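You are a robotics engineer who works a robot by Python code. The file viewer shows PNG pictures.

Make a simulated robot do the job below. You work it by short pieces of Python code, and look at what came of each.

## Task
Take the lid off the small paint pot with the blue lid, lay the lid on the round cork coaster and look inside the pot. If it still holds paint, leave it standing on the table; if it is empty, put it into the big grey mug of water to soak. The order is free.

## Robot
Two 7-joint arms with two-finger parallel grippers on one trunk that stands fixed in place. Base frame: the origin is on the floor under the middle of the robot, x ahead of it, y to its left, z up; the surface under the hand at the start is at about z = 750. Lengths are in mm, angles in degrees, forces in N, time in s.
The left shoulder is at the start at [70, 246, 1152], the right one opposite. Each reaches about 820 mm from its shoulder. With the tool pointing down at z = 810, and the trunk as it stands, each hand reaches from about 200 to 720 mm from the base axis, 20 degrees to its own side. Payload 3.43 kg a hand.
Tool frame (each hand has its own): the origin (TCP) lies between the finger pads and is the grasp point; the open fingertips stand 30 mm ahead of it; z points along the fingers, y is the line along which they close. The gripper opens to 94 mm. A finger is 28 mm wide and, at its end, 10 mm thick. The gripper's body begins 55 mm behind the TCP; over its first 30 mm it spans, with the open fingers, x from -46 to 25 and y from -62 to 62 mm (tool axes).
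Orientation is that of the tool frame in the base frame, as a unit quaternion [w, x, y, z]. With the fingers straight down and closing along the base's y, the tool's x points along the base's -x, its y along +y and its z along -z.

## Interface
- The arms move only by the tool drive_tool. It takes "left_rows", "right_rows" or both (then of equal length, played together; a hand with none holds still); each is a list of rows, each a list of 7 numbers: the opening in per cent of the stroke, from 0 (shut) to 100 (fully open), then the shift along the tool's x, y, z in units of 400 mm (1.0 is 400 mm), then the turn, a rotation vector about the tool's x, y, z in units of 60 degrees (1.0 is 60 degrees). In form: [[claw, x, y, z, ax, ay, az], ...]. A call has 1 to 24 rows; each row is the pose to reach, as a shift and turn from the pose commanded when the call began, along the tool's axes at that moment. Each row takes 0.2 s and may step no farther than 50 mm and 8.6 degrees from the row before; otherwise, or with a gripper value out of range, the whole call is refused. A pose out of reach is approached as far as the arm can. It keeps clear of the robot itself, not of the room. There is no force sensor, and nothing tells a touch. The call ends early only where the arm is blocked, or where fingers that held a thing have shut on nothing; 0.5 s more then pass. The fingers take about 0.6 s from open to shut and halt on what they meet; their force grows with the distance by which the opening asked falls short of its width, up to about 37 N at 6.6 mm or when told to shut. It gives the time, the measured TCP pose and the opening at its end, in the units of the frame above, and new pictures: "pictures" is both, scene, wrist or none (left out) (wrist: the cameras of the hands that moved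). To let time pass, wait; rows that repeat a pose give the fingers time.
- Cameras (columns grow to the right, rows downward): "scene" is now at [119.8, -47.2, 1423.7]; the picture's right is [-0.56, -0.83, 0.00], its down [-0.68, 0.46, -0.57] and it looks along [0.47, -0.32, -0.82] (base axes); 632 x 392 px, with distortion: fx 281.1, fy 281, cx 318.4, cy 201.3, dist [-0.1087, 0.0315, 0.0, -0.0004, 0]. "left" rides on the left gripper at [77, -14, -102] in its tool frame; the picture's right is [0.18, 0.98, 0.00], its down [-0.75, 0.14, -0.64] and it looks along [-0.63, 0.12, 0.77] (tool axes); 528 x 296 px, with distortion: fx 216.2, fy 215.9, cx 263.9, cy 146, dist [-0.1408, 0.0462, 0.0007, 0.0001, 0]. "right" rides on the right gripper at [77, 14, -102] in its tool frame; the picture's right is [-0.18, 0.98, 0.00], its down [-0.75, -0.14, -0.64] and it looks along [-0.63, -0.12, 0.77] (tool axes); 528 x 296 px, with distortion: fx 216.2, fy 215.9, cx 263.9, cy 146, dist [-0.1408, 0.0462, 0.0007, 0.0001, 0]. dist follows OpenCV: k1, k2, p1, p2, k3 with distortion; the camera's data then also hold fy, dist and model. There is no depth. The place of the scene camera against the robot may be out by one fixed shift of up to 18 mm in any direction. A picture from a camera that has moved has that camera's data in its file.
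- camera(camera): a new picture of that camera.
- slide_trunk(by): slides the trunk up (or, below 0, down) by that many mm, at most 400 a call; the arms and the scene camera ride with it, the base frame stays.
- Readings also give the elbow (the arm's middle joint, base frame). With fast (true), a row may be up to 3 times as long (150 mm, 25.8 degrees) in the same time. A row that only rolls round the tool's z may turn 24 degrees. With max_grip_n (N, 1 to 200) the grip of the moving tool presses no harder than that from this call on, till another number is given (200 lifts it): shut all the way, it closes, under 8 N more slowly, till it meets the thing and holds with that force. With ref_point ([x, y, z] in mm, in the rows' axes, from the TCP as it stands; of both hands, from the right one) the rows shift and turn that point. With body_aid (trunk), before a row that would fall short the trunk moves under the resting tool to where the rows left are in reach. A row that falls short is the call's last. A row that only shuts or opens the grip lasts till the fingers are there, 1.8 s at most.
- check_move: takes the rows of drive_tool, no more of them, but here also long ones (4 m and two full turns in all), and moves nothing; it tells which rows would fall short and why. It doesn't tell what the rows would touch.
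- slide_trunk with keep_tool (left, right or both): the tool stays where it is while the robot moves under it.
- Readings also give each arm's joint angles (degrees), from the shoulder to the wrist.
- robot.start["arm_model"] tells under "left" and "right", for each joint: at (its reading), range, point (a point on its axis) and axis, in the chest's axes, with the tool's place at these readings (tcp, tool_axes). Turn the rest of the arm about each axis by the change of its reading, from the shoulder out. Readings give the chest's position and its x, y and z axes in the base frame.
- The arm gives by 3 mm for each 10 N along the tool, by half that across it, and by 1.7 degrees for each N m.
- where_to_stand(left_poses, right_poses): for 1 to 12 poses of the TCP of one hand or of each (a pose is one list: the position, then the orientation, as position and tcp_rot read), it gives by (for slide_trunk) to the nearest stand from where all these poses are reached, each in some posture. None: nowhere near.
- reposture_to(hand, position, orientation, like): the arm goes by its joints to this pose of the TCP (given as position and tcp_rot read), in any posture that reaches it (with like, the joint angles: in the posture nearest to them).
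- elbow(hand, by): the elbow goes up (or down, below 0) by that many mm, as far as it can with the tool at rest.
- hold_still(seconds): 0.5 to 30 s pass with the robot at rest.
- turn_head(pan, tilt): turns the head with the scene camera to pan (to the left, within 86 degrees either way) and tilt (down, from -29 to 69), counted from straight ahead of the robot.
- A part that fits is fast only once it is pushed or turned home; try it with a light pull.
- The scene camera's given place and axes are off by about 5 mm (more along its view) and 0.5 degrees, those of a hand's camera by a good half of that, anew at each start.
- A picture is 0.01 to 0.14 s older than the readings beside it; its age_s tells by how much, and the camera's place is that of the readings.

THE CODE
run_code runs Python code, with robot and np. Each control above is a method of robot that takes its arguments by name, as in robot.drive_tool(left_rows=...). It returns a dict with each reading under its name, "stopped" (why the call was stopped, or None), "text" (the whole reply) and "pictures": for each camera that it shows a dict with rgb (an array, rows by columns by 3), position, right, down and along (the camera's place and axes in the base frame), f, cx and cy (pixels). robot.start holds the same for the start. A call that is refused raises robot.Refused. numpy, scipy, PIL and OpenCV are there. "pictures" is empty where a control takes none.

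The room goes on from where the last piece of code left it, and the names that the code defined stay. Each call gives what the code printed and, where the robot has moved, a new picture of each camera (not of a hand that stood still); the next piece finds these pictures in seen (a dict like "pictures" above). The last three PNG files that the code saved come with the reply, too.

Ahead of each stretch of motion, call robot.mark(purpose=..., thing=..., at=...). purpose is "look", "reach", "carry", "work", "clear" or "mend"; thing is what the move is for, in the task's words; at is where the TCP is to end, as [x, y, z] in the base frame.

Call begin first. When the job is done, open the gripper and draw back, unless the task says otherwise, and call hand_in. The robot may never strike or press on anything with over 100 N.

Request:
begin()

```text
The code runs in /workdir/runs/start0.
time_s: 0.0
left_position: [534.1, 244.3, 1172.0]
left_tcp_rot: [0.0, 0.0, 1.0, -0.001]
left_gripper_width: 94.0
left_joint angles: [157.2, 14.1, 15.1, 82.4, 9.4, -94.1, 41.1]
left_elbow: [203.9, 309.5, 1402.8]
right_position: [538.2, -239.0, 1129.0]
right_tcp_rot: [0.0, 0.001, 1.0, 0.001]
right_gripper_width: 94.2
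right_joint angles: [155.9, 3.7, 4.8, 85.9, 18.4, -83.4, 28.8]
right_elbow: [213.7, -260.9, 1403.3]
trunk travel left (down, up): [-732.0, 108.0]
chest position: [0.9, -0.2, 1152.3]
chest axes: [[1.0, -0.0002, -0.0002], [0.0002, 1.0, 0.0], [0.0002, 0.0, 1.0]]
head pan, tilt: [-34.1, 55.2]
at 0 s; pictures: scene, right, left
```

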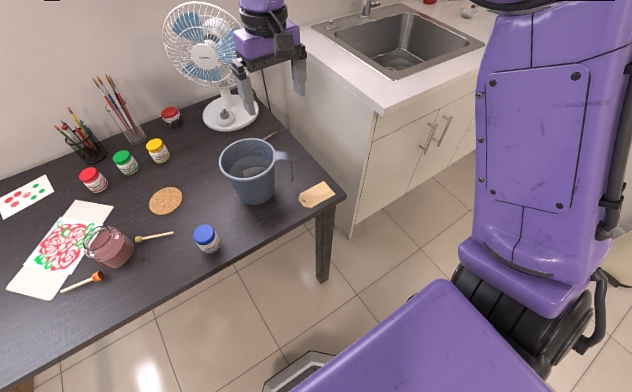

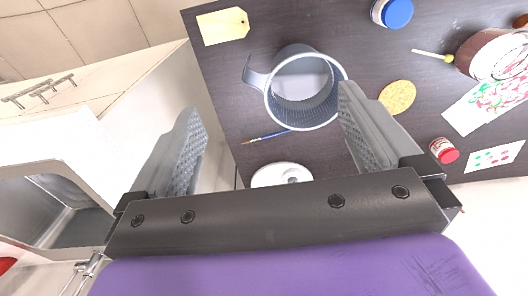

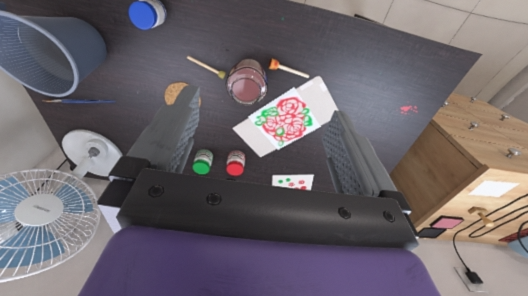

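```python
import cv2, json
from PIL import Image
print(robot.start.keys())
for k,p in robot.start['pictures'].items():
    print(k,{a:b for a,b in p.items() if a!='rgb'})
print(robot.start['arm_model'])
def up(p,name,box=None,s=3):
    im=Image.fromarray(p['rgb'])
    if box: im=im.crop(box)
    im.resize((im.width*s,im.height*s),Image.BICUBIC).save(name)
P0=robot.start['pictures']
up(P0['scene'],'a.png',(100,120,360,290),5)
up(P0['right'],'b.png',(230,0,528,160),4)
up(P0['left'],'c.png',(0,0,300,160),4)
```

```text
dict_keys(['stopped', 'text', 'time_s', 'left_position', 'left_tcp_rot', 'left_gripper_width', 'left_joint angles', 'left_elbow', 'right_position', 'right_tcp_rot', 'right_gripper_width', 'right_joint angles', 'right_elbow', 'trunk travel left (down, up)', 'chest position', 'chest axes', 'head pan, tilt', 'pictures', 'arm_model'])
scene {'position': array([ 119.8,  -47.2, 1423.7]), 'right': array([-5.613e-01, -8.276e-01,  1.000e-04]), 'down': array([-0.68  ,  0.4611, -0.5701]), 'along': array([ 0.4718, -0.3201, -0.8216]), 'f': 281.1, 'cx': 318.4, 'cy': 201.3, 'fy': 281.0, 'dist': array([-0.1087,  0.0315,  0.    , -0.0004,  0.    ]), 'model': 'radial', 'age_s': 0.036}
right {'position': array([ 461.1, -224.1, 1230.9]), 'right': array([ 1.839e-01,  9.829e-01, -8.000e-04]), 'down': array([ 0.7534, -0.1405,  0.6424]), 'along': array([ 0.6313, -0.1187, -0.7664]), 'f': 216.2, 'cx': 263.9, 'cy': 146.0, 'fy': 215.9, 'dist': array([-1.408e-01,  4.620e-02,  7.000e-04,  1.000e-04,  0.000e+00]), 'model': 'radial', 'age_s': 0.03}
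left {'position': array([ 456.9,  228.8, 1275. ]), 'right': array([-1.839e-01,  9.830e-01,  1.000e-04]), 'down': array([0.7527, 0.1407, 0.6432]), 'along': array([ 0.6323,  0.1183, -0.7657]), 'f': 216.2, 'cx': 263.9, 'cy': 146.0, 'fy': 215.9, 'dist': array([-1.408e-01,  4.620e-02,  7.000e-04,  1.000e-04,  0.000e+00]), 'model': 'radial', 'age_s': 0.027}
{'left': {'at': [157.15, 14.06, 15.11, 82.41, 9.36, -94.13, 41.14], 'range': [[-66.0, 170.0], [-23.0, 147.0], [-147.0, 147.0], [2.0, 144.0], [-164.0, 164.0], [-164.0, 164.0], [-172.0, 172.0]], 'point': [[69.8, 177.1, 0.1], [69.8, 246.3, 0.1], [102.5, 267.4, 77.7], [206.0, 309.1, 249.5], [315.8, 293.9, 256.1], [533.2, 244.1, 211.7], [533.3, 244.2, 156.7]], 'axis': [[0.0, -1.0, 0.0], [-0.9216, 0.0, 0.3882], [-0.3765, -0.243, -0.894], [0.1492, 0.9365, -0.3174], [-0.956, 0.2186, 0.1955], [-0.5701, -0.6522, 0.4996], [-0.0007, -0.0002, 1.0]], 'slides': [False, False, False, False, False, False, False], 'tcp': [533.4, 244.2, 21.7], 'tool_axes': [[-1.0, 0.0001, -0.0007], [0.0001, 1.0, 0.0002], [0.0007, 0.0002, -1.0]]}, 'right': {'at': [155.94, 3.7, 4.77, 85.94, 18.38, -83.44, 28.84], 'range': [[-66.0, 170.0], [-23.0, 147.0], [-147.0, 147.0], [2.0, 144.0], [-164.0, 164.0], [-164.0, 164.0], [-172.0, 172.0]], 'point': [[69.8, -177.1, 0.1], [69.8, -246.3, 0.1], [105.2, -251.9, 79.2], [214.6, -262.5, 252.0], [325.2, -256.2, 243.9], [538.7, -238.5, 167.5], [538.7, -238.5, 112.5]], 'axis': [[0.0, -1.0, 0.0], [0.9132, 0.0, -0.4075], [0.4067, -0.0645, 0.9113], [-0.0497, 0.9945, 0.0926], [0.9387, 0.0782, -0.3357], [0.4172, -0.7589, -0.5], [0.0001, -0.0002, -1.0]], 'slides': [False, False, False, False, False, False, False], 'tcp': [538.7, -238.5, -22.5], 'tool_axes': [[-1.0, 0.0007, -0.0001], [0.0007, 1.0, -0.0002], [0.0001, -0.0002, -1.0]]}}
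at 0 s; pictures: a.png, b.png, c.png
```

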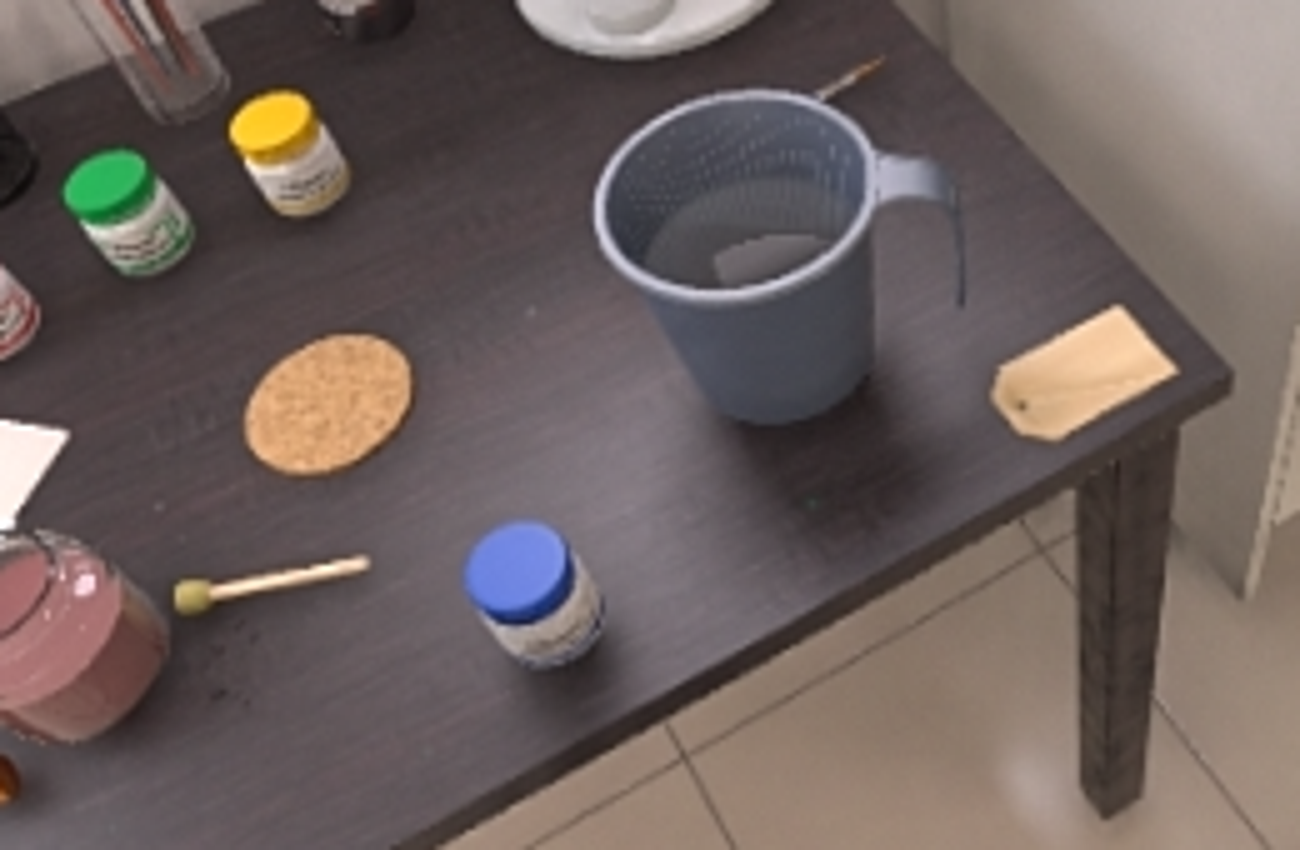

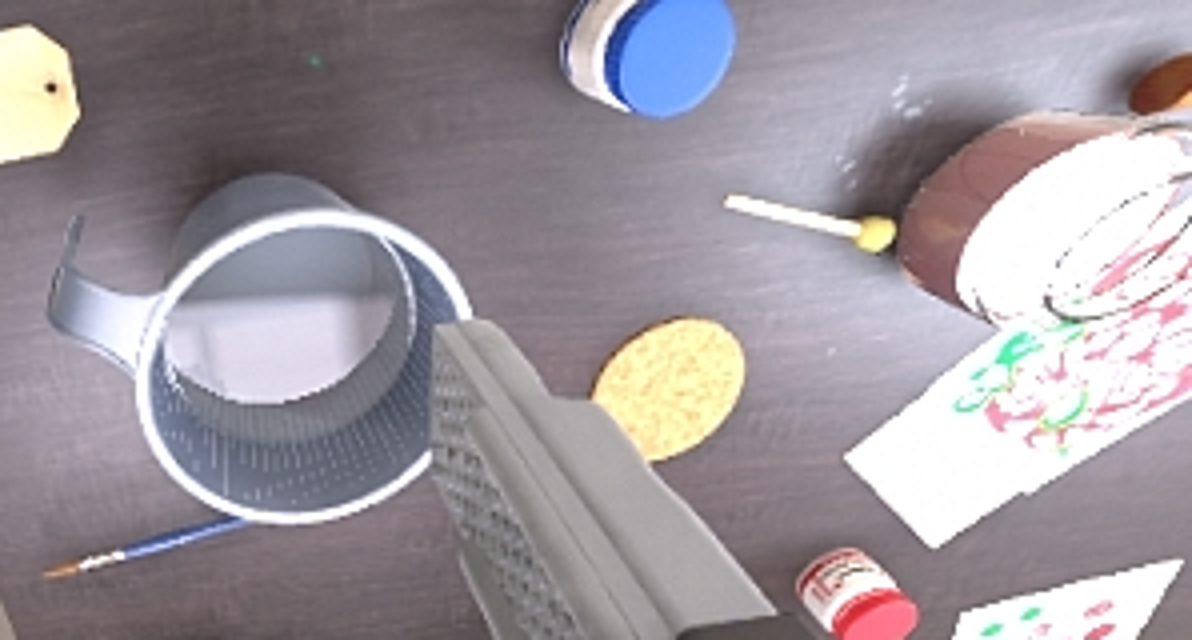

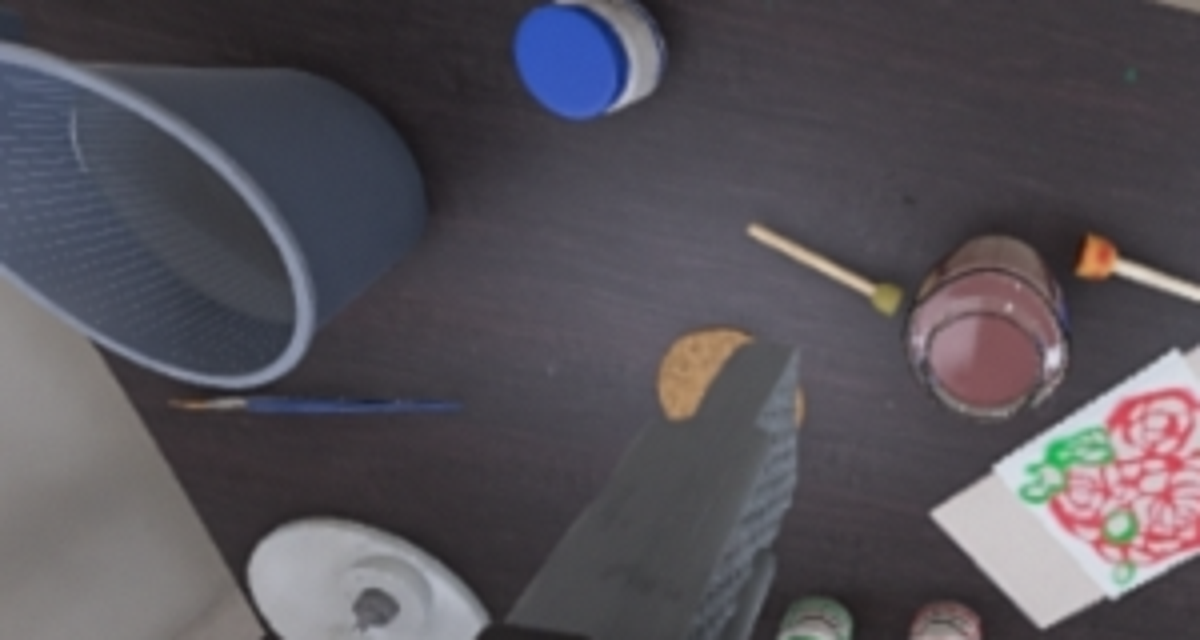

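```python
from scipy.spatial.transform import Rotation as Rot, Slerp
from scipy.optimize import least_squares
def K(p): return np.array([[p['f'],0,p['cx']],[0,p['fy'],p['cy']],[0,0,1.]])
def Rc(p): return np.array([p['right'],p['down'],p['along']]).T
def ray(p,uv):
    n=cv2.undistortPointsIter(np.array([[uv]],float),K(p),np.array(p['dist']),None,None,(3,100,1e-9))[0,0]
    d=Rc(p)@np.array([n[0],n[1],1]); return np.array(p['position']),d/np.linalg.norm(d)
def proj(p,X):
    X=np.atleast_2d(np.array(X,float)); c=(X-p['position'])@Rc(p)
    return cv2.projectPoints(c,np.zeros(3),np.zeros(3),K(p),np.array(p['dist']))[0][:,0]
def onz(p,uv,z):
    o,d=ray(p,uv); return o+d*(z-o[2])/d[2]
def tri(obs):
    A=np.zeros((3,3));b=np.zeros(3)
    for p,uv in obs:
        o,d=ray(p,uv);M=np.eye(3)-np.outer(d,d);A+=M;b+=M@o
    X=np.linalg.solve(A,b)
    return X.round(1),[ (proj(p,X)[0]-uv).round(1) for p,uv in obs]
S,R_,L_=P0['scene'],P0['right'],P0['left']
sa=lambda x,y:np.array([(x+.5)/5-.5+100,(y+.5)/5-.5+120])
rb=lambda x,y:np.array([(x+.5)/4-.5+230,(y+.5)/4-.5])
lc=lambda x,y:np.array([(x+.5)/4-.5,(y+.5)/4-.5])
print('lid',tri([(S,sa(516,567)),(R_,rb(678,54)),(L_,lc(565,62))]))
print('lid',tri([(R_,rb(678,54)),(L_,lc(565,62))]))
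print('stick',tri([(S,sa(367,565)),(R_,rb(727,202)),(L_,lc(750,230))]))
print('stick',tri([(R_,rb(727,202)),(L_,lc(750,230))]))
print('brush',tri([(S,sa(884,60)),(R_,rb(45,575)),(L_,lc(170,405))]))
print('green dot',tri([(S,sa(812,503)),(R_,rb(316,62))]))
print('coaster',tri([(S,sa(329,404)),(R_,rb(668,389))]))
print('paper corner',tri([(S,sa(70,432)),(R_,rb(936,547)),(L_,lc(1043,627))]))
for z in (750,755): print([onz(S,sa(*q),z).round() for q in [(244,425),(413,380),(350,334),(305,475)]])
```

```text
lid (array([549.5,   4.3, 815.9]), [array([ 1.3, -0.3]), array([1.3, 1.8]), array([ 0.6, -1.3])])
lid (array([549.4,   2.4, 814.6]), [array([-0.1,  1.8]), array([-0.1, -1.6])])
stick (array([641.5,  79. , 755.8]), [array([ 1.5, -0.8]), array([1.2, 1.1]), array([ 1.1, -1.1])])
stick (array([641.8,  76.4, 755.4]), [array([-0. ,  1.3]), array([ 0.1, -1.2])])
brush (array([ 829.6, -355.4,  760.2]), [array([ 1.2, -0.4]), array([1.4, 0.4]), array([ 0.4, -0.3])])
green dot (array([ 539.3, -145.3,  750.9]), [array([1.2, 0.1]), array([1.5, 0.7])])
coaster (array([760. ,  67.2, 753.3]), [array([1.3, 0.8]), array([1.1, 1.3])])
paper corner (array([903.2, 274. , 751.6]), [array([-22.3,  -5.2]), array([-8.8, -5.2]), array([-8.3, -8.6])])
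[array([783., 120., 750.]), array([756.,  20., 750.]), array([814.,  43., 750.]), array([726.,  98., 750.])]
[array([778., 119., 755.]), array([751.,  20., 755.]), array([809.,  42., 755.]), array([721.,  97., 755.])]
at 0 s; pictures: none, as the robot has not moved
```

```python
def circ(c,r,n=90):
    t=np.linspace(0,2*np.pi,n); return np.c_[c[0]+r*np.cos(t),c[1]+r*np.sin(t),np.full(n,c[2])]
def overlay(p,name,box,s,curves):
    im=Image.fromarray(p['rgb']).crop(box); im=np.array(im.resize((im.width*s,im.height*s),Image.BICUBIC))
    for C in curves:
        uv=(proj(p,C)-box[:2]+.5)*s-.5
        for q in uv: cv2.circle(im,(int(round(q[0])),int(round(q[1]))),1,(0,255,0),-1)
    Image.fromarray(im).save(name); return im
def fitc(P):
    P=np.array(P); f=lambda v:np.hypot(P[:,0]-v[0],P[:,1]-v[1])-v[2]
    r=least_squares(f,[P[:,0].mean(),P[:,1].mean(),30]); return r.x.round(1),np.abs(r.fun).max().round(1)
rimS=[(596,215),(630,145),(700,100),(760,90),(830,103),(875,160),(865,220),(810,277),(730,303),(660,292),(615,260)]
rimR=[(137,395),(160,305),(230,240),(320,209),(400,228),(465,295),(400,485),(300,523),(200,497),(155,450)]
rimL=[(0,40),(100,78),(200,145),(280,230),(315,310),(295,370),(240,388),(150,365),(60,318)]
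for z in (880,890,900,910,920,930):
    print(z,fitc([onz(S,sa(*q),z) for q in rimS]),fitc([onz(R_,rb(*q),z) for q in rimR]),fitc([onz(L_,lc(*q),z) for q in rimL]))
up(S,'a.png',(185,215,235,265),18)
up(R_,'b.png',(365,0,420,40),18)
up(L_,'c.png',(120,0,175,40),18)
```

```text
880 (array([ 656.4, -181.9,   76.2]), np.float64(2.3)) (array([ 648. , -181.8,   76.3]), np.float64(1.3)) (array([ 651.1, -190.1,   76.1]), np.float64(2.1))
890 (array([ 646.6, -179.4,   74.8]), np.float64(2.3)) (array([ 642.7, -183. ,   74.2]), np.float64(1.3)) (array([ 646.2, -179.5,   74.2]), np.float64(2.0))
900 (array([ 636.7, -176.9,   73.4]), np.float64(2.2)) (array([ 637.4, -184.2,   72. ]), np.float64(1.3)) (array([ 641.2, -168.9,   72.2]), np.float64(2.0))
910 (array([ 626.8, -174.5,   72. ]), np.float64(2.2)) (array([ 632.1, -185.4,   69.8]), np.float64(1.2)) (array([ 636.3, -158.3,   70.3]), np.float64(1.9))
920 (array([ 616.9, -172. ,   70.6]), np.float64(2.1)) (array([ 626.7, -186.6,   67.6]), np.float64(1.2)) (array([ 631.4, -147.7,   68.4]), np.float64(1.9))
930 (array([ 607.1, -169.5,   69.2]), np.float64(2.1)) (array([ 621.4, -187.8,   65.5]), np.float64(1.1)) (array([ 626.5, -137.1,   66.5]), np.float64(1.8))
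at 0 s; pictures: a.png, b.png, c.png
```

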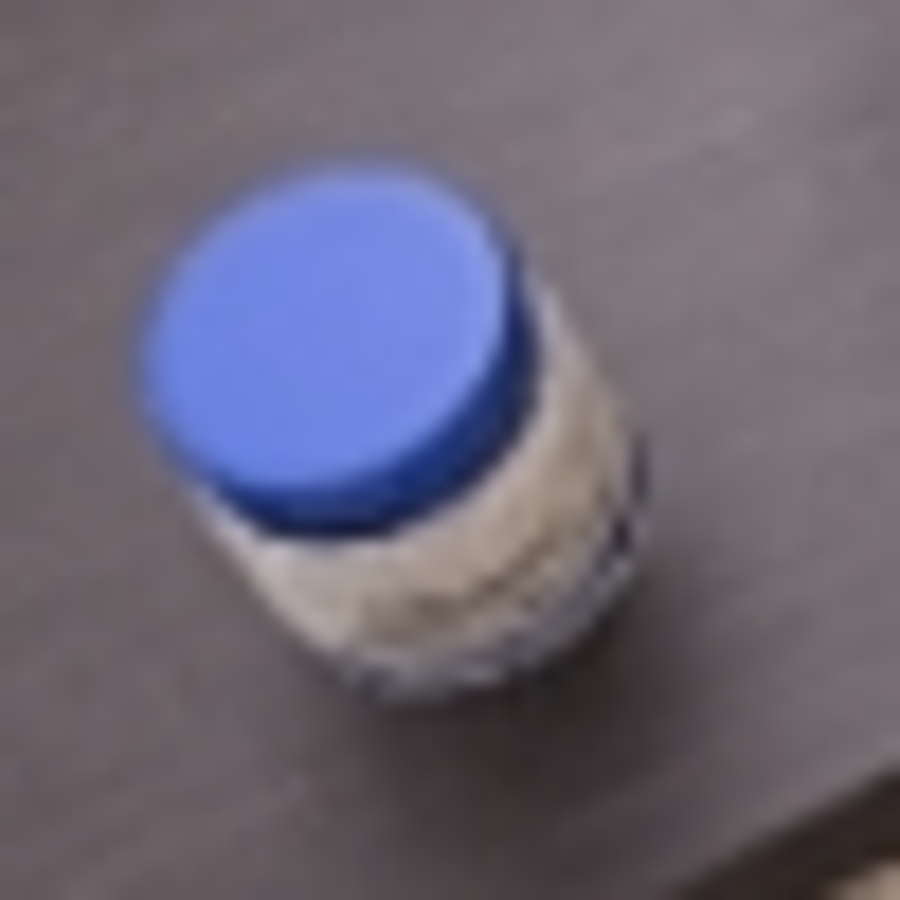

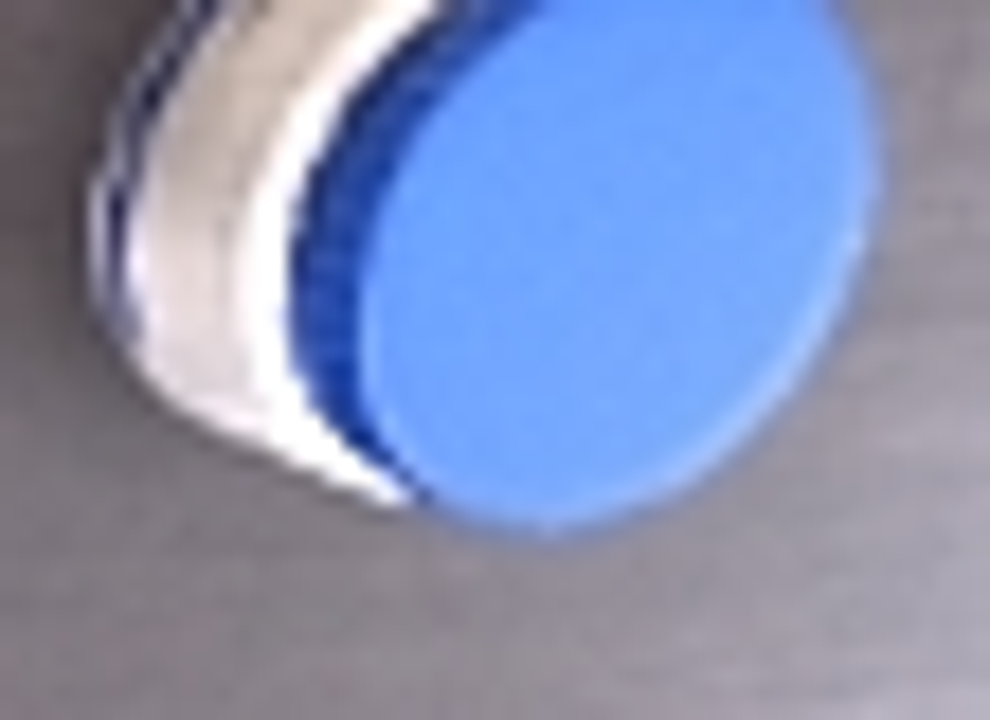

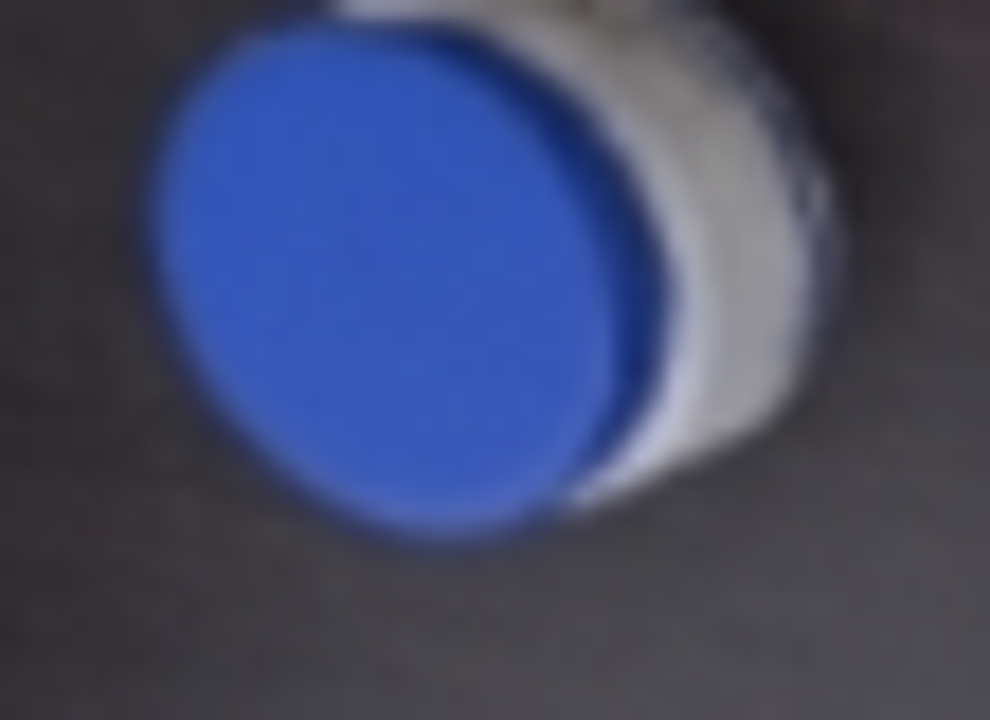

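```python
def cv(box,s): return lambda x,y:np.array([(x+.5)/s-.5+box[0],(y+.5)/s-.5+box[1]])
a=cv((185,215),18);b=cv((365,0),18);c=cv((120,0),18)
tS=[(138,370),(175,255),(260,180),(360,160),(460,190),(505,290),(460,410),(370,475),(270,490),(180,455)]
tR=[(362,320),(395,170),(500,30),(850,40),(883,170),(850,320),(740,460),(560,538),(440,505),(380,420)]
tL=[(148,220),(190,80),(300,20),(450,55),(560,170),(615,350),(570,490),(450,545),(310,510),(190,380)]
for z in (810,815,820):
    print(z,fitc([onz(S,a(*q),z) for q in tS]),fitc([onz(R_,b(*q),z) for q in tR]),fitc([onz(L_,c(*q),z) for q in tL]))
for p,n,box,pts,f in ((S,'a.png',(185,215,235,265),tS,a),(R_,'b.png',(365,0,420,40),tR,b),(L_,'c.png',(120,0,175,40),tL,c)):
    v,_=fitc([onz(p,f(*q),815) for q in pts])
    overlay(p,n,box,18,[circ([v[0],v[1],815],v[2]),circ([v[0],v[1],802],v[2]),circ([v[0],v[1],792],28),circ([v[0],v[1],751],28)])
```

```text
810 (array([557. ,   8.2,  26.2]), np.float64(0.7)) (array([548.6,   4.4,  26.1]), np.float64(0.8)) (array([ 5.545e+02, -4.000e-01,  2.630e+01]), np.float64(0.6))
815 (array([553.4,   7.7,  26. ]), np.float64(0.7)) (array([547.6,   1.7,  25.7]), np.float64(0.8)) (array([553.5,   2. ,  26. ]), np.float64(0.6))
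820 (array([549.8,   7.3,  25.8]), np.float64(0.7)) (array([546.5,  -1. ,  25.4]), np.float64(0.8)) (array([552.4,   4.5,  25.7]), np.float64(0.6))
at 0 s; pictures: a.png, b.png, c.png
```

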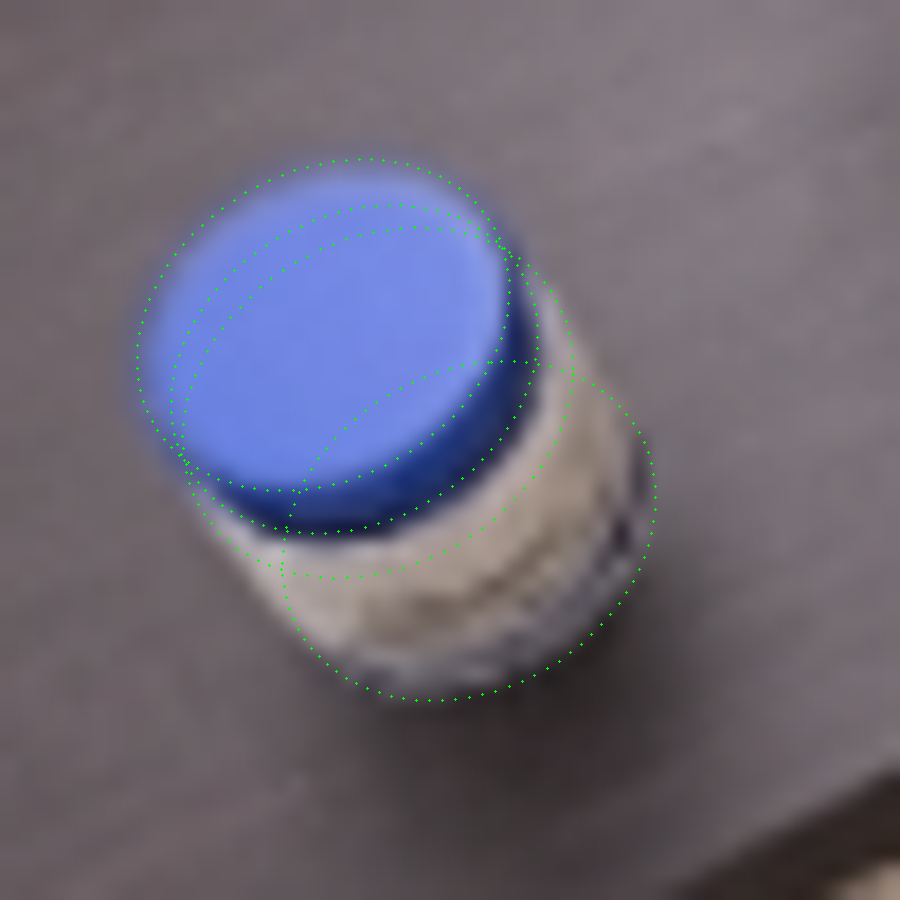

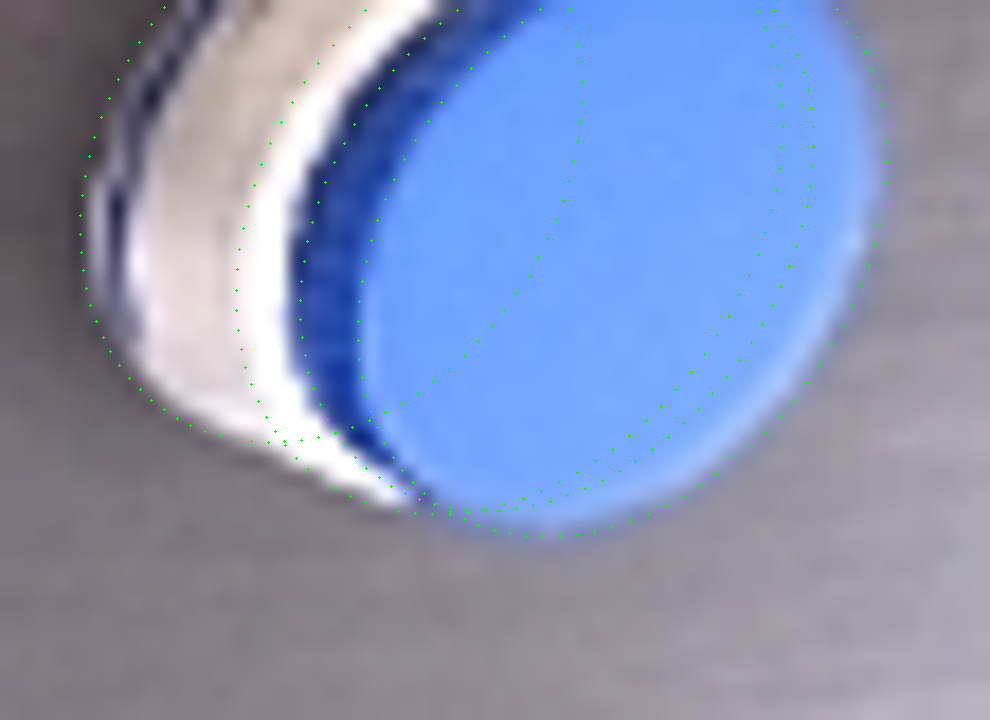

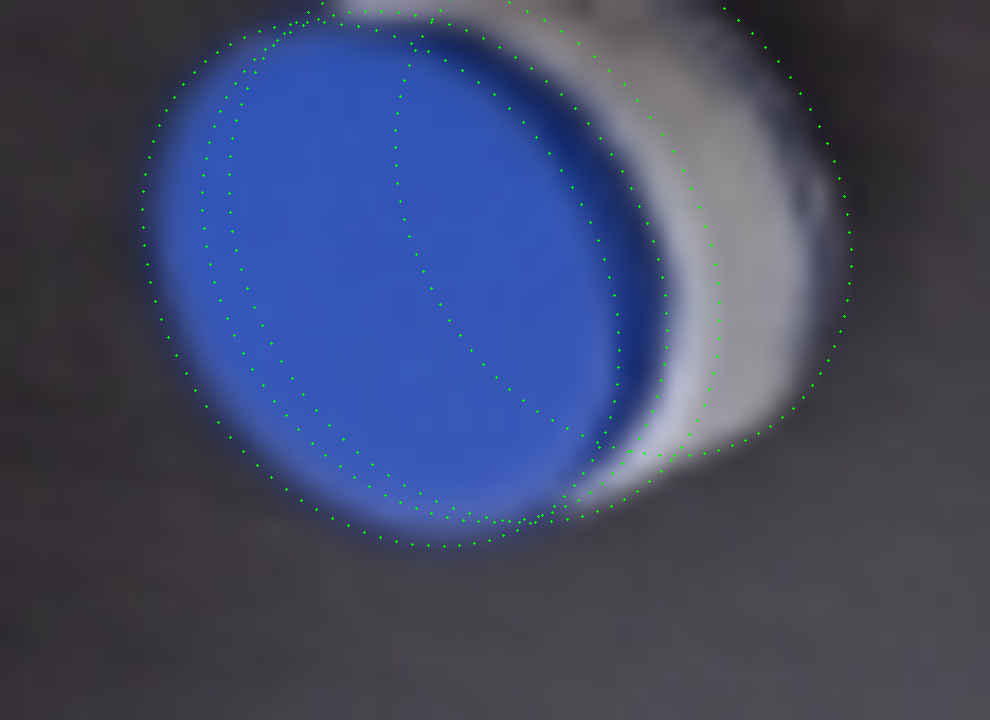

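```python
for q in [(1230,368),(900,560),(660,700),(400,845)]: print(onz(S,sa(*q),751).round())
for q in [(182,10),(230,0)]: print('R',onz(R_,q,751).round())
for q in [(290,0),(480,53),(380,24)]: print('L',onz(L_,q,751).round())
up(S,'a.png',(200,0,340,130),8)
up(R_,'b.png',None,2)
wR=[(163,345),(185,385),(270,403),(350,370),(392,295)]
wS=[(645,262),(665,212),(720,182),(790,176),(840,190)]
for z in (800,810,820,830,840): print(z,fitc([onz(S,sa(*q),z) for q in wS]))
```

```text
[ 485. -393.  751.]
[ 482. -166.  751.]
[480. -21. 751.]
[481. 121. 751.]
R [ 479. -393.  751.]
R [ 483. -295.  751.]
L [485. 290. 751.]
L [487. 789. 751.]
L [486. 502. 751.]
800 (array([ 681.7, -187.1,   66.8]), np.float64(2.6))
810 (array([ 672.7, -184.9,   65.7]), np.float64(2.5))
820 (array([ 663.7, -182.6,   64.6]), np.float64(2.5))
830 (array([ 654.7, -180.4,   63.6]), np.float64(2.4))
840 (array([ 645.7, -178.1,   62.5]), np.float64(2.4))
at 0 s; pictures: a.png, b.png
```

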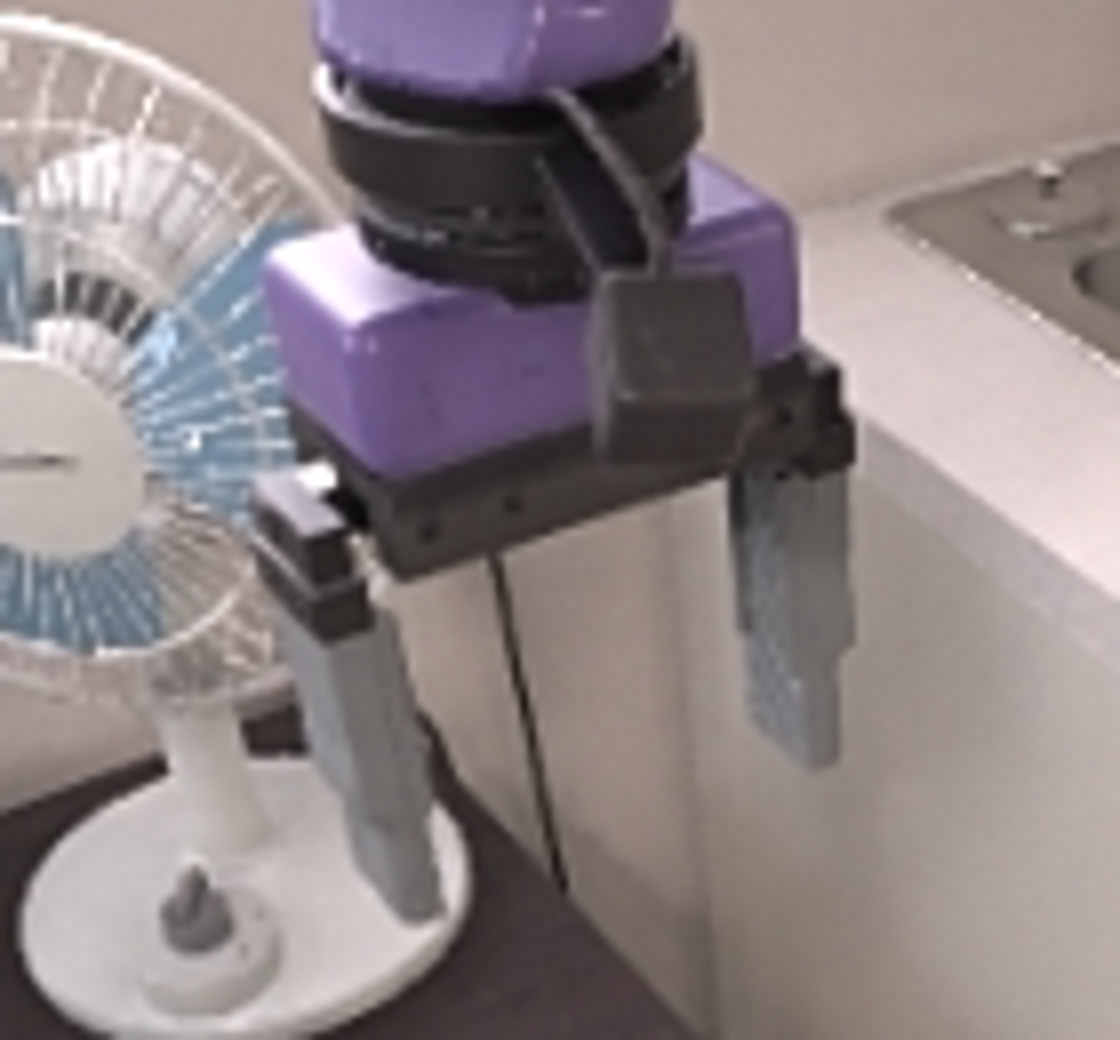

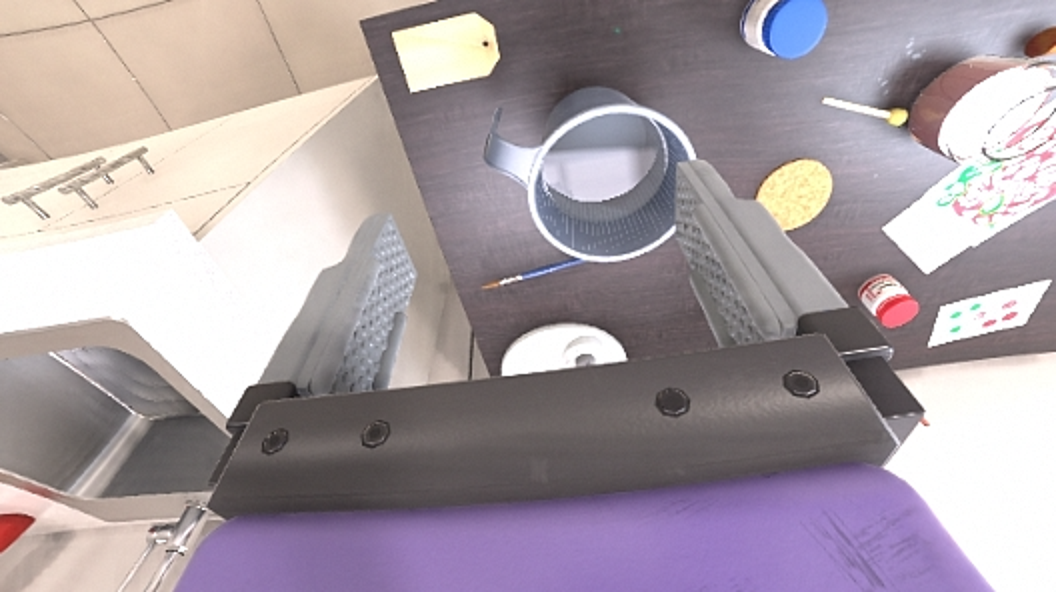

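```python
AM=robot.start['arm_model']
def fk(h,q,chest=np.array([0.9,-0.2,1152.3]),pts=False):
    m=AM[h];T=np.eye(4);out=[]
    for i in range(7):
        ax=np.array(m['axis'][i]);ax=ax/np.linalg.norm(ax);p=np.array(m['point'][i])
        out.append(T[:3,:3]@p+T[:3,3]+chest)
        R=Rot.from_rotvec(ax*np.radians(q[i]-m['at'][i])).as_matrix()
        E=np.eye(4);E[:3,:3]=R;E[:3,3]=p-R@p;T=T@E
    pos=T[:3,:3]@m['tcp']+T[:3,3]+chest; R=Rot.from_matrix(T[:3,:3]@np.array(m['tool_axes']).T)
    return (pos,R,out) if pts else (pos,R)
def ik(h,pos,R,q0,chest=np.array([0.9,-0.2,1152.3]),w=0.02):
    rg=np.array(AM[h]['range']);q0=np.clip(q0,rg[:,0]+.1,rg[:,1]-.1)
    def f(q):
        p,r=fk(h,q,chest);return np.r_[p-pos,np.degrees((r*R.inv()).as_rotvec())*3,w*(q-q0)]
    s=least_squares(f,q0,bounds=(rg[:,0],rg[:,1]));return s.x,np.linalg.norm(s.fun[:6])
DOWN=Rot.from_matrix(np.diag([-1.,1,-1]))
def ori(yaw=0,lean=0):  # lean: fingers swing forward (along heading yaw)
    return Rot.from_euler('z',yaw,degrees=True)*Rot.from_euler('y',-lean,degrees=True)*DOWN
def quat(R): x,y,z,w=R.as_quat(); return [float(w),float(x),float(y),float(z)]
def unq(q): return Rot.from_quat([q[1],q[2],q[3],q[0]])
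def track(h,q,p0,R0,p1,R1,chest,n=12):
    sl=Slerp([0,1],Rot.concatenate([R0,R1]));e=0
    for t in np.linspace(0,1,n+1)[1:]:
        q,er=ik(h,p0+(p1-p0)*t,sl(t),q,chest);e=max(e,er)
    return q,e
pot=np.array([550.5,2,773])
for dz in (0,-60,-120):
    ch=np.array([0.9,-0.2,1152.3+dz])
    for yaw in (0,20,35):
        R=ori(yaw,73);p=pot-R.apply([0,0,10])
        q0=np.array(AM['right']['at']);p0,R0=fk('right',q0,ch)
        q,e=track('right',q0,p0,R0,p,R,ch);print(dz,yaw,q.round(),round(e,1),fk('right',q,ch,True)[2][3].round())
    q0=np.array(AM['left']['at']);p0,R0=fk('left',q0,ch)
    q,e=track('left',q0,p0,R0,np.array([550,2,833.]),DOWN,ch);print(' L',q.round(),round(e,1),fk('left',q,ch,True)[2][3].round())
    q,e=track('left',q,np.array([550,2,833.]),DOWN,np.array([760,66,788.]),DOWN,ch);print(' Lc',q.round(),round(e,1))
R=ori(20,73)
print(robot.where_to_stand(left_poses=[[550,2,833]+quat(DOWN),[760,66,788]+quat(DOWN)],right_poses=[list(pot-R.apply([0,0,10]))+quat(R),[646,-182,835]+quat(DOWN)])['text'])
```

```text
0 0 [ 94. -23.  20.  86.   3.  89. -47.] 0.1 [ 334. -124. 1142.]
0 20 [ 98. -23.  11.  92. -17.  82. -32.] 0.0 [ 336. -128. 1159.]
0 35 [ 97. -14.  11.  92. -40.  78. -29.] 0.0 [ 352. -172. 1158.]
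 L [113. -18.  19.  67.  -1. -54.  49.] 0.0 [ 331.  145. 1234.]
 Lc [ 80. -13.  14.  11.  -1. -62.  33.] 75.0
-60 0 [107. -23.  24.  96.   8.  87. -46.] 0.1 [ 329. -122. 1142.]
-60 20 [111. -23.  15. 103. -14.  80. -30.] 0.0 [ 327. -126. 1158.]
-60 35 [109. -13.  14. 103. -38.  76. -29.] 0.0 [ 346. -176. 1157.]
 L [122. -17.  22.  71.   2. -59.  50.] 0.0 [ 318.  152. 1214.]
 Lc [ 85. -13.  15.  11.   2. -70.  36.] 65.3
-120 0 [120. -23.  28. 104.  14.  83. -44.] 0.2 [ 310. -121. 1140.]
-120 20 [124. -23.  19. 111. -10.  75. -27.] 0.0 [ 305. -125. 1155.]
-120 35 [121. -10.  17. 111. -35.  72. -27.] 0.0 [ 329. -185. 1152.]
 L [129. -15.  24.  73.   6. -66.  51.] 0.0 [ 302.  159. 1186.]
 Lc [ 90. -13.  17.  11.   5. -77.  38.] 59.6
by: None
at 0 s; pictures: scene
```

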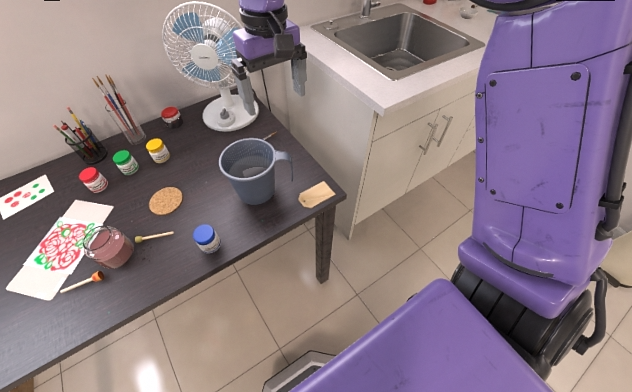

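```python
Rr=unq(robot.start['right_tcp_rot']);pr=np.array(robot.start['right_position'])
def ontool(p,uv,y):
    o,d=ray(p,uv);o=Rr.inv().apply(o-pr);d=Rr.inv().apply(d);return (o+d*(y-o[1])/d[1]).round(1)
up(R_,'a.png',(110,90,230,220),8)
up(R_,'b.png',(320,65,440,195),8)
for q in [(391,214),(416,280),(405,315),(392,388),(330,392),(370,265)]: print(ontool(R_,np.array(q)/2,-47))
for q in [(678,163),(676,232),(692,272),(722,345),(775,337),(715,215)]: print(ontool(R_,np.array(q)/2,47))
co=np.array([760,66,756.])
for off in (0,12):
  for lean in (22,25,28,31,35):
    R=ori(-15,lean);hd=Rot.from_euler('z',-15,degrees=True).apply([1,0,0])
    edge=co-hd*(26+off);p=edge-R.apply([26,0,32])
    print(off,lean,p.round(),robot.where_to_stand(left_poses=[list(p)+quat(R)])['text'])
```

```text
[ 11.7 -47.   31.4]
[-16.7 -47.   28.7]
[-16.8 -47.    8.8]
[-21.9 -47.  -19.4]
[  4.4 -47.  -40.7]
[ 10. -47.   3.]
[23.1 47.  10.5]
[-0.1 47.  10.8]
[-2.4 47.  -6.7]
[ -4.4  47.  -32.9]
[ 19.2  47.  -52.7]
[ 23.9  47.  -19.7]
0 22 [747.  70. 795.] by: None
0 25 [745.  70. 796.] by: None
0 28 [743.  71. 796.] by: None
0 31 [740.  71. 797.] by: -200.0
0 35 [738.  72. 797.] by: -200.0
12 22 [735.  73. 795.] by: None
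12 25 [733.  73. 796.] by: None
12 28 [731.  74. 796.] by: -200.0
12 31 [729.  74. 797.] by: -200.0
12 35 [726.  75. 797.] by: -200.0
at 0 s; pictures: scene, a.png, b.png
```

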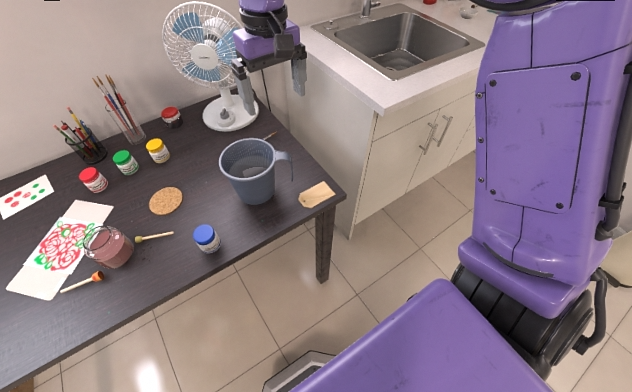

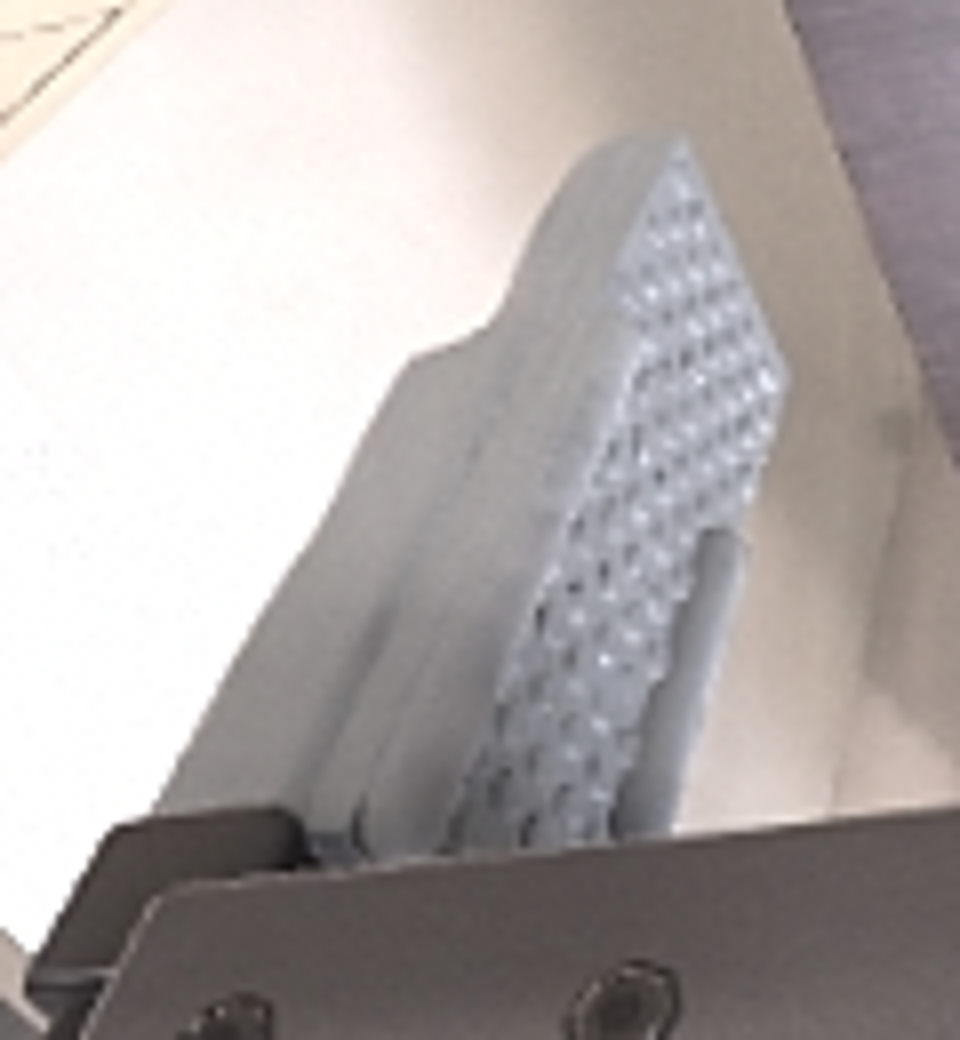

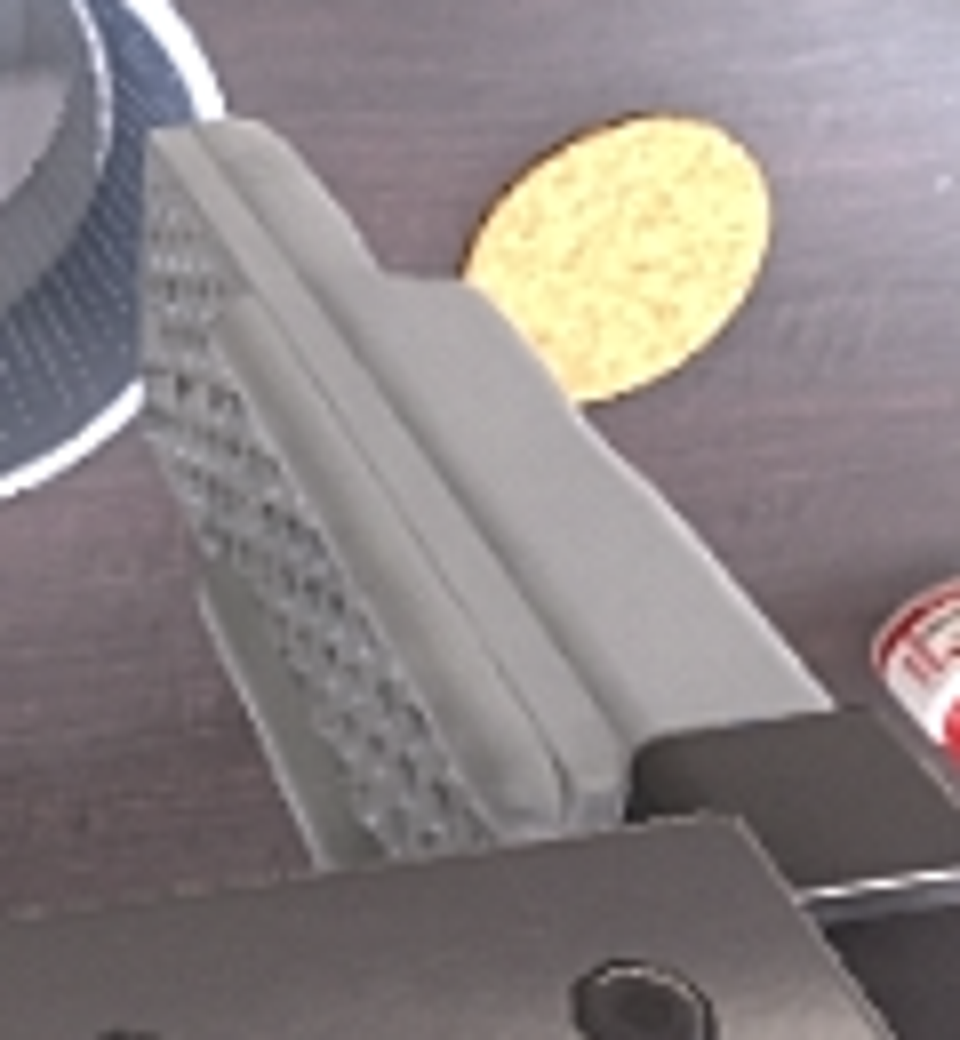

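```python
print('handle',tri([(S,sa(940,185)),(R_,rb(58,300))]))
robot.mark(purpose='reach',thing='small paint pot with the blue lid',at=[538,-239,949])
r=robot.slide_trunk(by=-180);print(r['text'])
cmd={h:(np.array(r[h+'_position'],float),unq(r[h+'_tcp_rot'])) for h in ('left','right')}
def rows(h,path):
    p0,R0=cmd[h]
    return [[float(np.clip(w/94*100,0,100))]+list(map(float,R0.inv().apply(p-p0)/400))+list(map(float,np.degrees((R0.inv()*R).as_rotvec())/60)) for w,p,R in path]
def steps(h,path):
    P=[cmd[h]]+[(p,R) for w,p,R in path]
    return round(max(np.linalg.norm(b[0]-a[0]) for a,b in zip(P,P[1:])),1),round(max(np.degrees((a[1].inv()*b[1]).magnitude()) for a,b in zip(P,P[1:])),2)
def go(pictures='none',check=False,left=None,right=None,**kw):
    global last
    ps={h:p for h,p in (('left',left),('right',right)) if p}
    a={h+'_rows':rows(h,p) for h,p in ps.items()}
    if check:
        print({h:steps(h,p) for h,p in ps.items()});print(robot.check_move(**a)['text']);return
    if pictures!='none': kw['pictures']=pictures
    r=robot.drive_tool(**a,**kw);last=r
    for h,p in ps.items(): cmd[h]=(np.array(p[-1][1],float),p[-1][2])
    print('t',r['time_s'],'stopped',r['stopped'],'chest',r['chest position'])
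    for h in cmd:
        print(' ',h,r[h+'_position'],'err',(np.array(r[h+'_position'])-cmd[h][0]).round(1),np.degrees((unq(r[h+'_tcp_rot'])*cmd[h][1].inv()).as_rotvec()).round(1),'w',r[h+'_gripper_width'],r[h+'_joint angles'])
    if r['stopped']: print(r['text']); raise RuntimeError('stopped')
    return r
def ease(n,a=0.2):
    t=np.linspace(0,1,n+1)[1:];v=1/(1-a)
    return np.where(t<a,v*t*t/(2*a),np.where(t>1-a,1-v*(1-t)**2/(2*a),v*(t-a/2)))
def bez(P,t):
    P=[np.array(p,float) for p in P]
    while len(P)>1: P=[a+(b-a)*t for a,b in zip(P,P[1:])]
    return P[0]
def slerp(R0,R1,t): return R0*Rot.from_rotvec((R0.inv()*R1).as_rotvec()*t)
RG=ori(30,78);pG=np.array([550.5,2,776])-RG.apply([0,0,10]);pPre=pG-RG.apply([0,0,70])+[0,0,5]
n=17;T=ease(n,0.12)
pr1=[(94,bez([cmd['right'][0],[460,-150,930],pPre],t),slerp(cmd['right'][1],RG,t)) for t in T]
pl1=[(94,bez([cmd['left'][0],[545,60,985],[550,15,935]],t),slerp(cmd['left'][1],ori(-125),t)) for t in T]
go(check=True,left=pl1,right=pr1)
ch=np.array(r['chest position'])
q=np.array(r['left_joint angles'])
for w,p,R in pl1+[(0,np.array([550,2,833]),ori(-125))]: q,e=ik('left',p,R,q,ch)
print(q.round(),e)
q=np.array(r['right_joint angles'])
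for w,p,R in pr1+[(0,pG,RG)]:
    q,e=ik('right',p,R,q,ch);print(p.round(),q.round(),round(e,1))
```

```text
handle (array([ 591. , -276.1,  884.5]), [array([ 2.3, -0.2]), array([3.6, 0.9])])
time_s: 2.8
left_position: [532.9, 243.7, 993.4]
left_tcp_rot: [0.001, 0.0, 1.0, -0.001]
left_gripper_width: 94.0
left_joint angles: [157.2, 14.0, 15.1, 82.4, 9.5, -94.1, 41.1]
left_elbow: [206.8, 306.7, 1224.7]
right_position: [538.7, -238.4, 949.2]
right_tcp_rot: [0.0, 0.001, 1.0, 0.001]
right_gripper_width: 94.2
right_joint angles: [155.9, 3.7, 4.8, 85.8, 18.4, -83.6, 28.9]
right_elbow: [215.3, -261.6, 1225.8]
trunk travel left (down, up): [-552.0, 288.0]
chest position: [-1.3, 1.6, 971.8]
chest axes: [[1.0, 0.0, 0.0001], [0.0, 1.0, 0.0], [-0.0001, 0.0, 1.0]]
head pan, tilt: [-34.1, 55.2]
{'left': (np.float64(22.8), np.float64(8.36)), 'right': (np.float64(22.0), np.float64(5.53))}
right hand would fall short: row 17 (row 17: joint 3, 5 at its end (1 is at the shoulder); short by 7.0 mm and 2.0 degrees; another posture of the arm reaches the last pose; with body_aid the robot looks for a place from which the rows are in reach)
[121.   3.  52.  71. -22. -86. -50.] 0.0055592643176295906
[ 536. -235.  949.] [157.   4.   5.  88.  18. -81.  28.] 0.0
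[ 529. -227.  946.] [160.   4.   6.  93.  15. -74.  25.] 0.0
[ 520. -215.  942.] [165.   5.   7. 100.  12. -64.  21.] 0.0
[ 511. -202.  937.] [168.   5.   8. 107.  10. -55.  18.] 0.0
[ 504. -190.  931.] [170.  12.  12. 113.  -3. -46.  23.] 0.0
[ 498. -177.  924.] [170.  20.  17. 118. -22. -40.  34.] 0.0
[ 492. -164.  916.] [170.  23.  19. 123. -37. -33.  43.] 0.0
[ 487. -151.  907.] [170.  24.  20. 128. -53. -24.  54.] 0.0
[ 484. -137.  897.] [170.  21.  19. 132. -79. -16.  75.] 0.0
[ 481. -123.  885.] [ 161.   34.   27.  135. -108.  -29.  101.] 0.0
[ 479. -110.  873.] [ 152.   40.   32.  138. -124.  -38.  113.] 0.0
[478. -95. 860.] [ 143.   42.   36.  139. -137.  -46.  122.] 0.0
[478. -81. 846.] [ 134.   43.   40.  139. -149.  -53.  129.] 0.0
[478. -67. 831.] [ 126.   42.   42.  138. -159.  -60.  135.] 0.0
[480. -52. 814.] [  47.   53.  110.  136. -164.  -62.   86.] 0.6
[482. -41. 802.] [   3.   25.  147.  133. -164.  -54.   37.] 1.4
[483. -37. 798.] [   3.   24.  147.  132. -164.  -52.   34.] 4.1
[542.  -3. 778.] [   9.   12.  147.  117. -164.  -47.   25.] 3.1
at 3 s; pictures: scene, right, left
```

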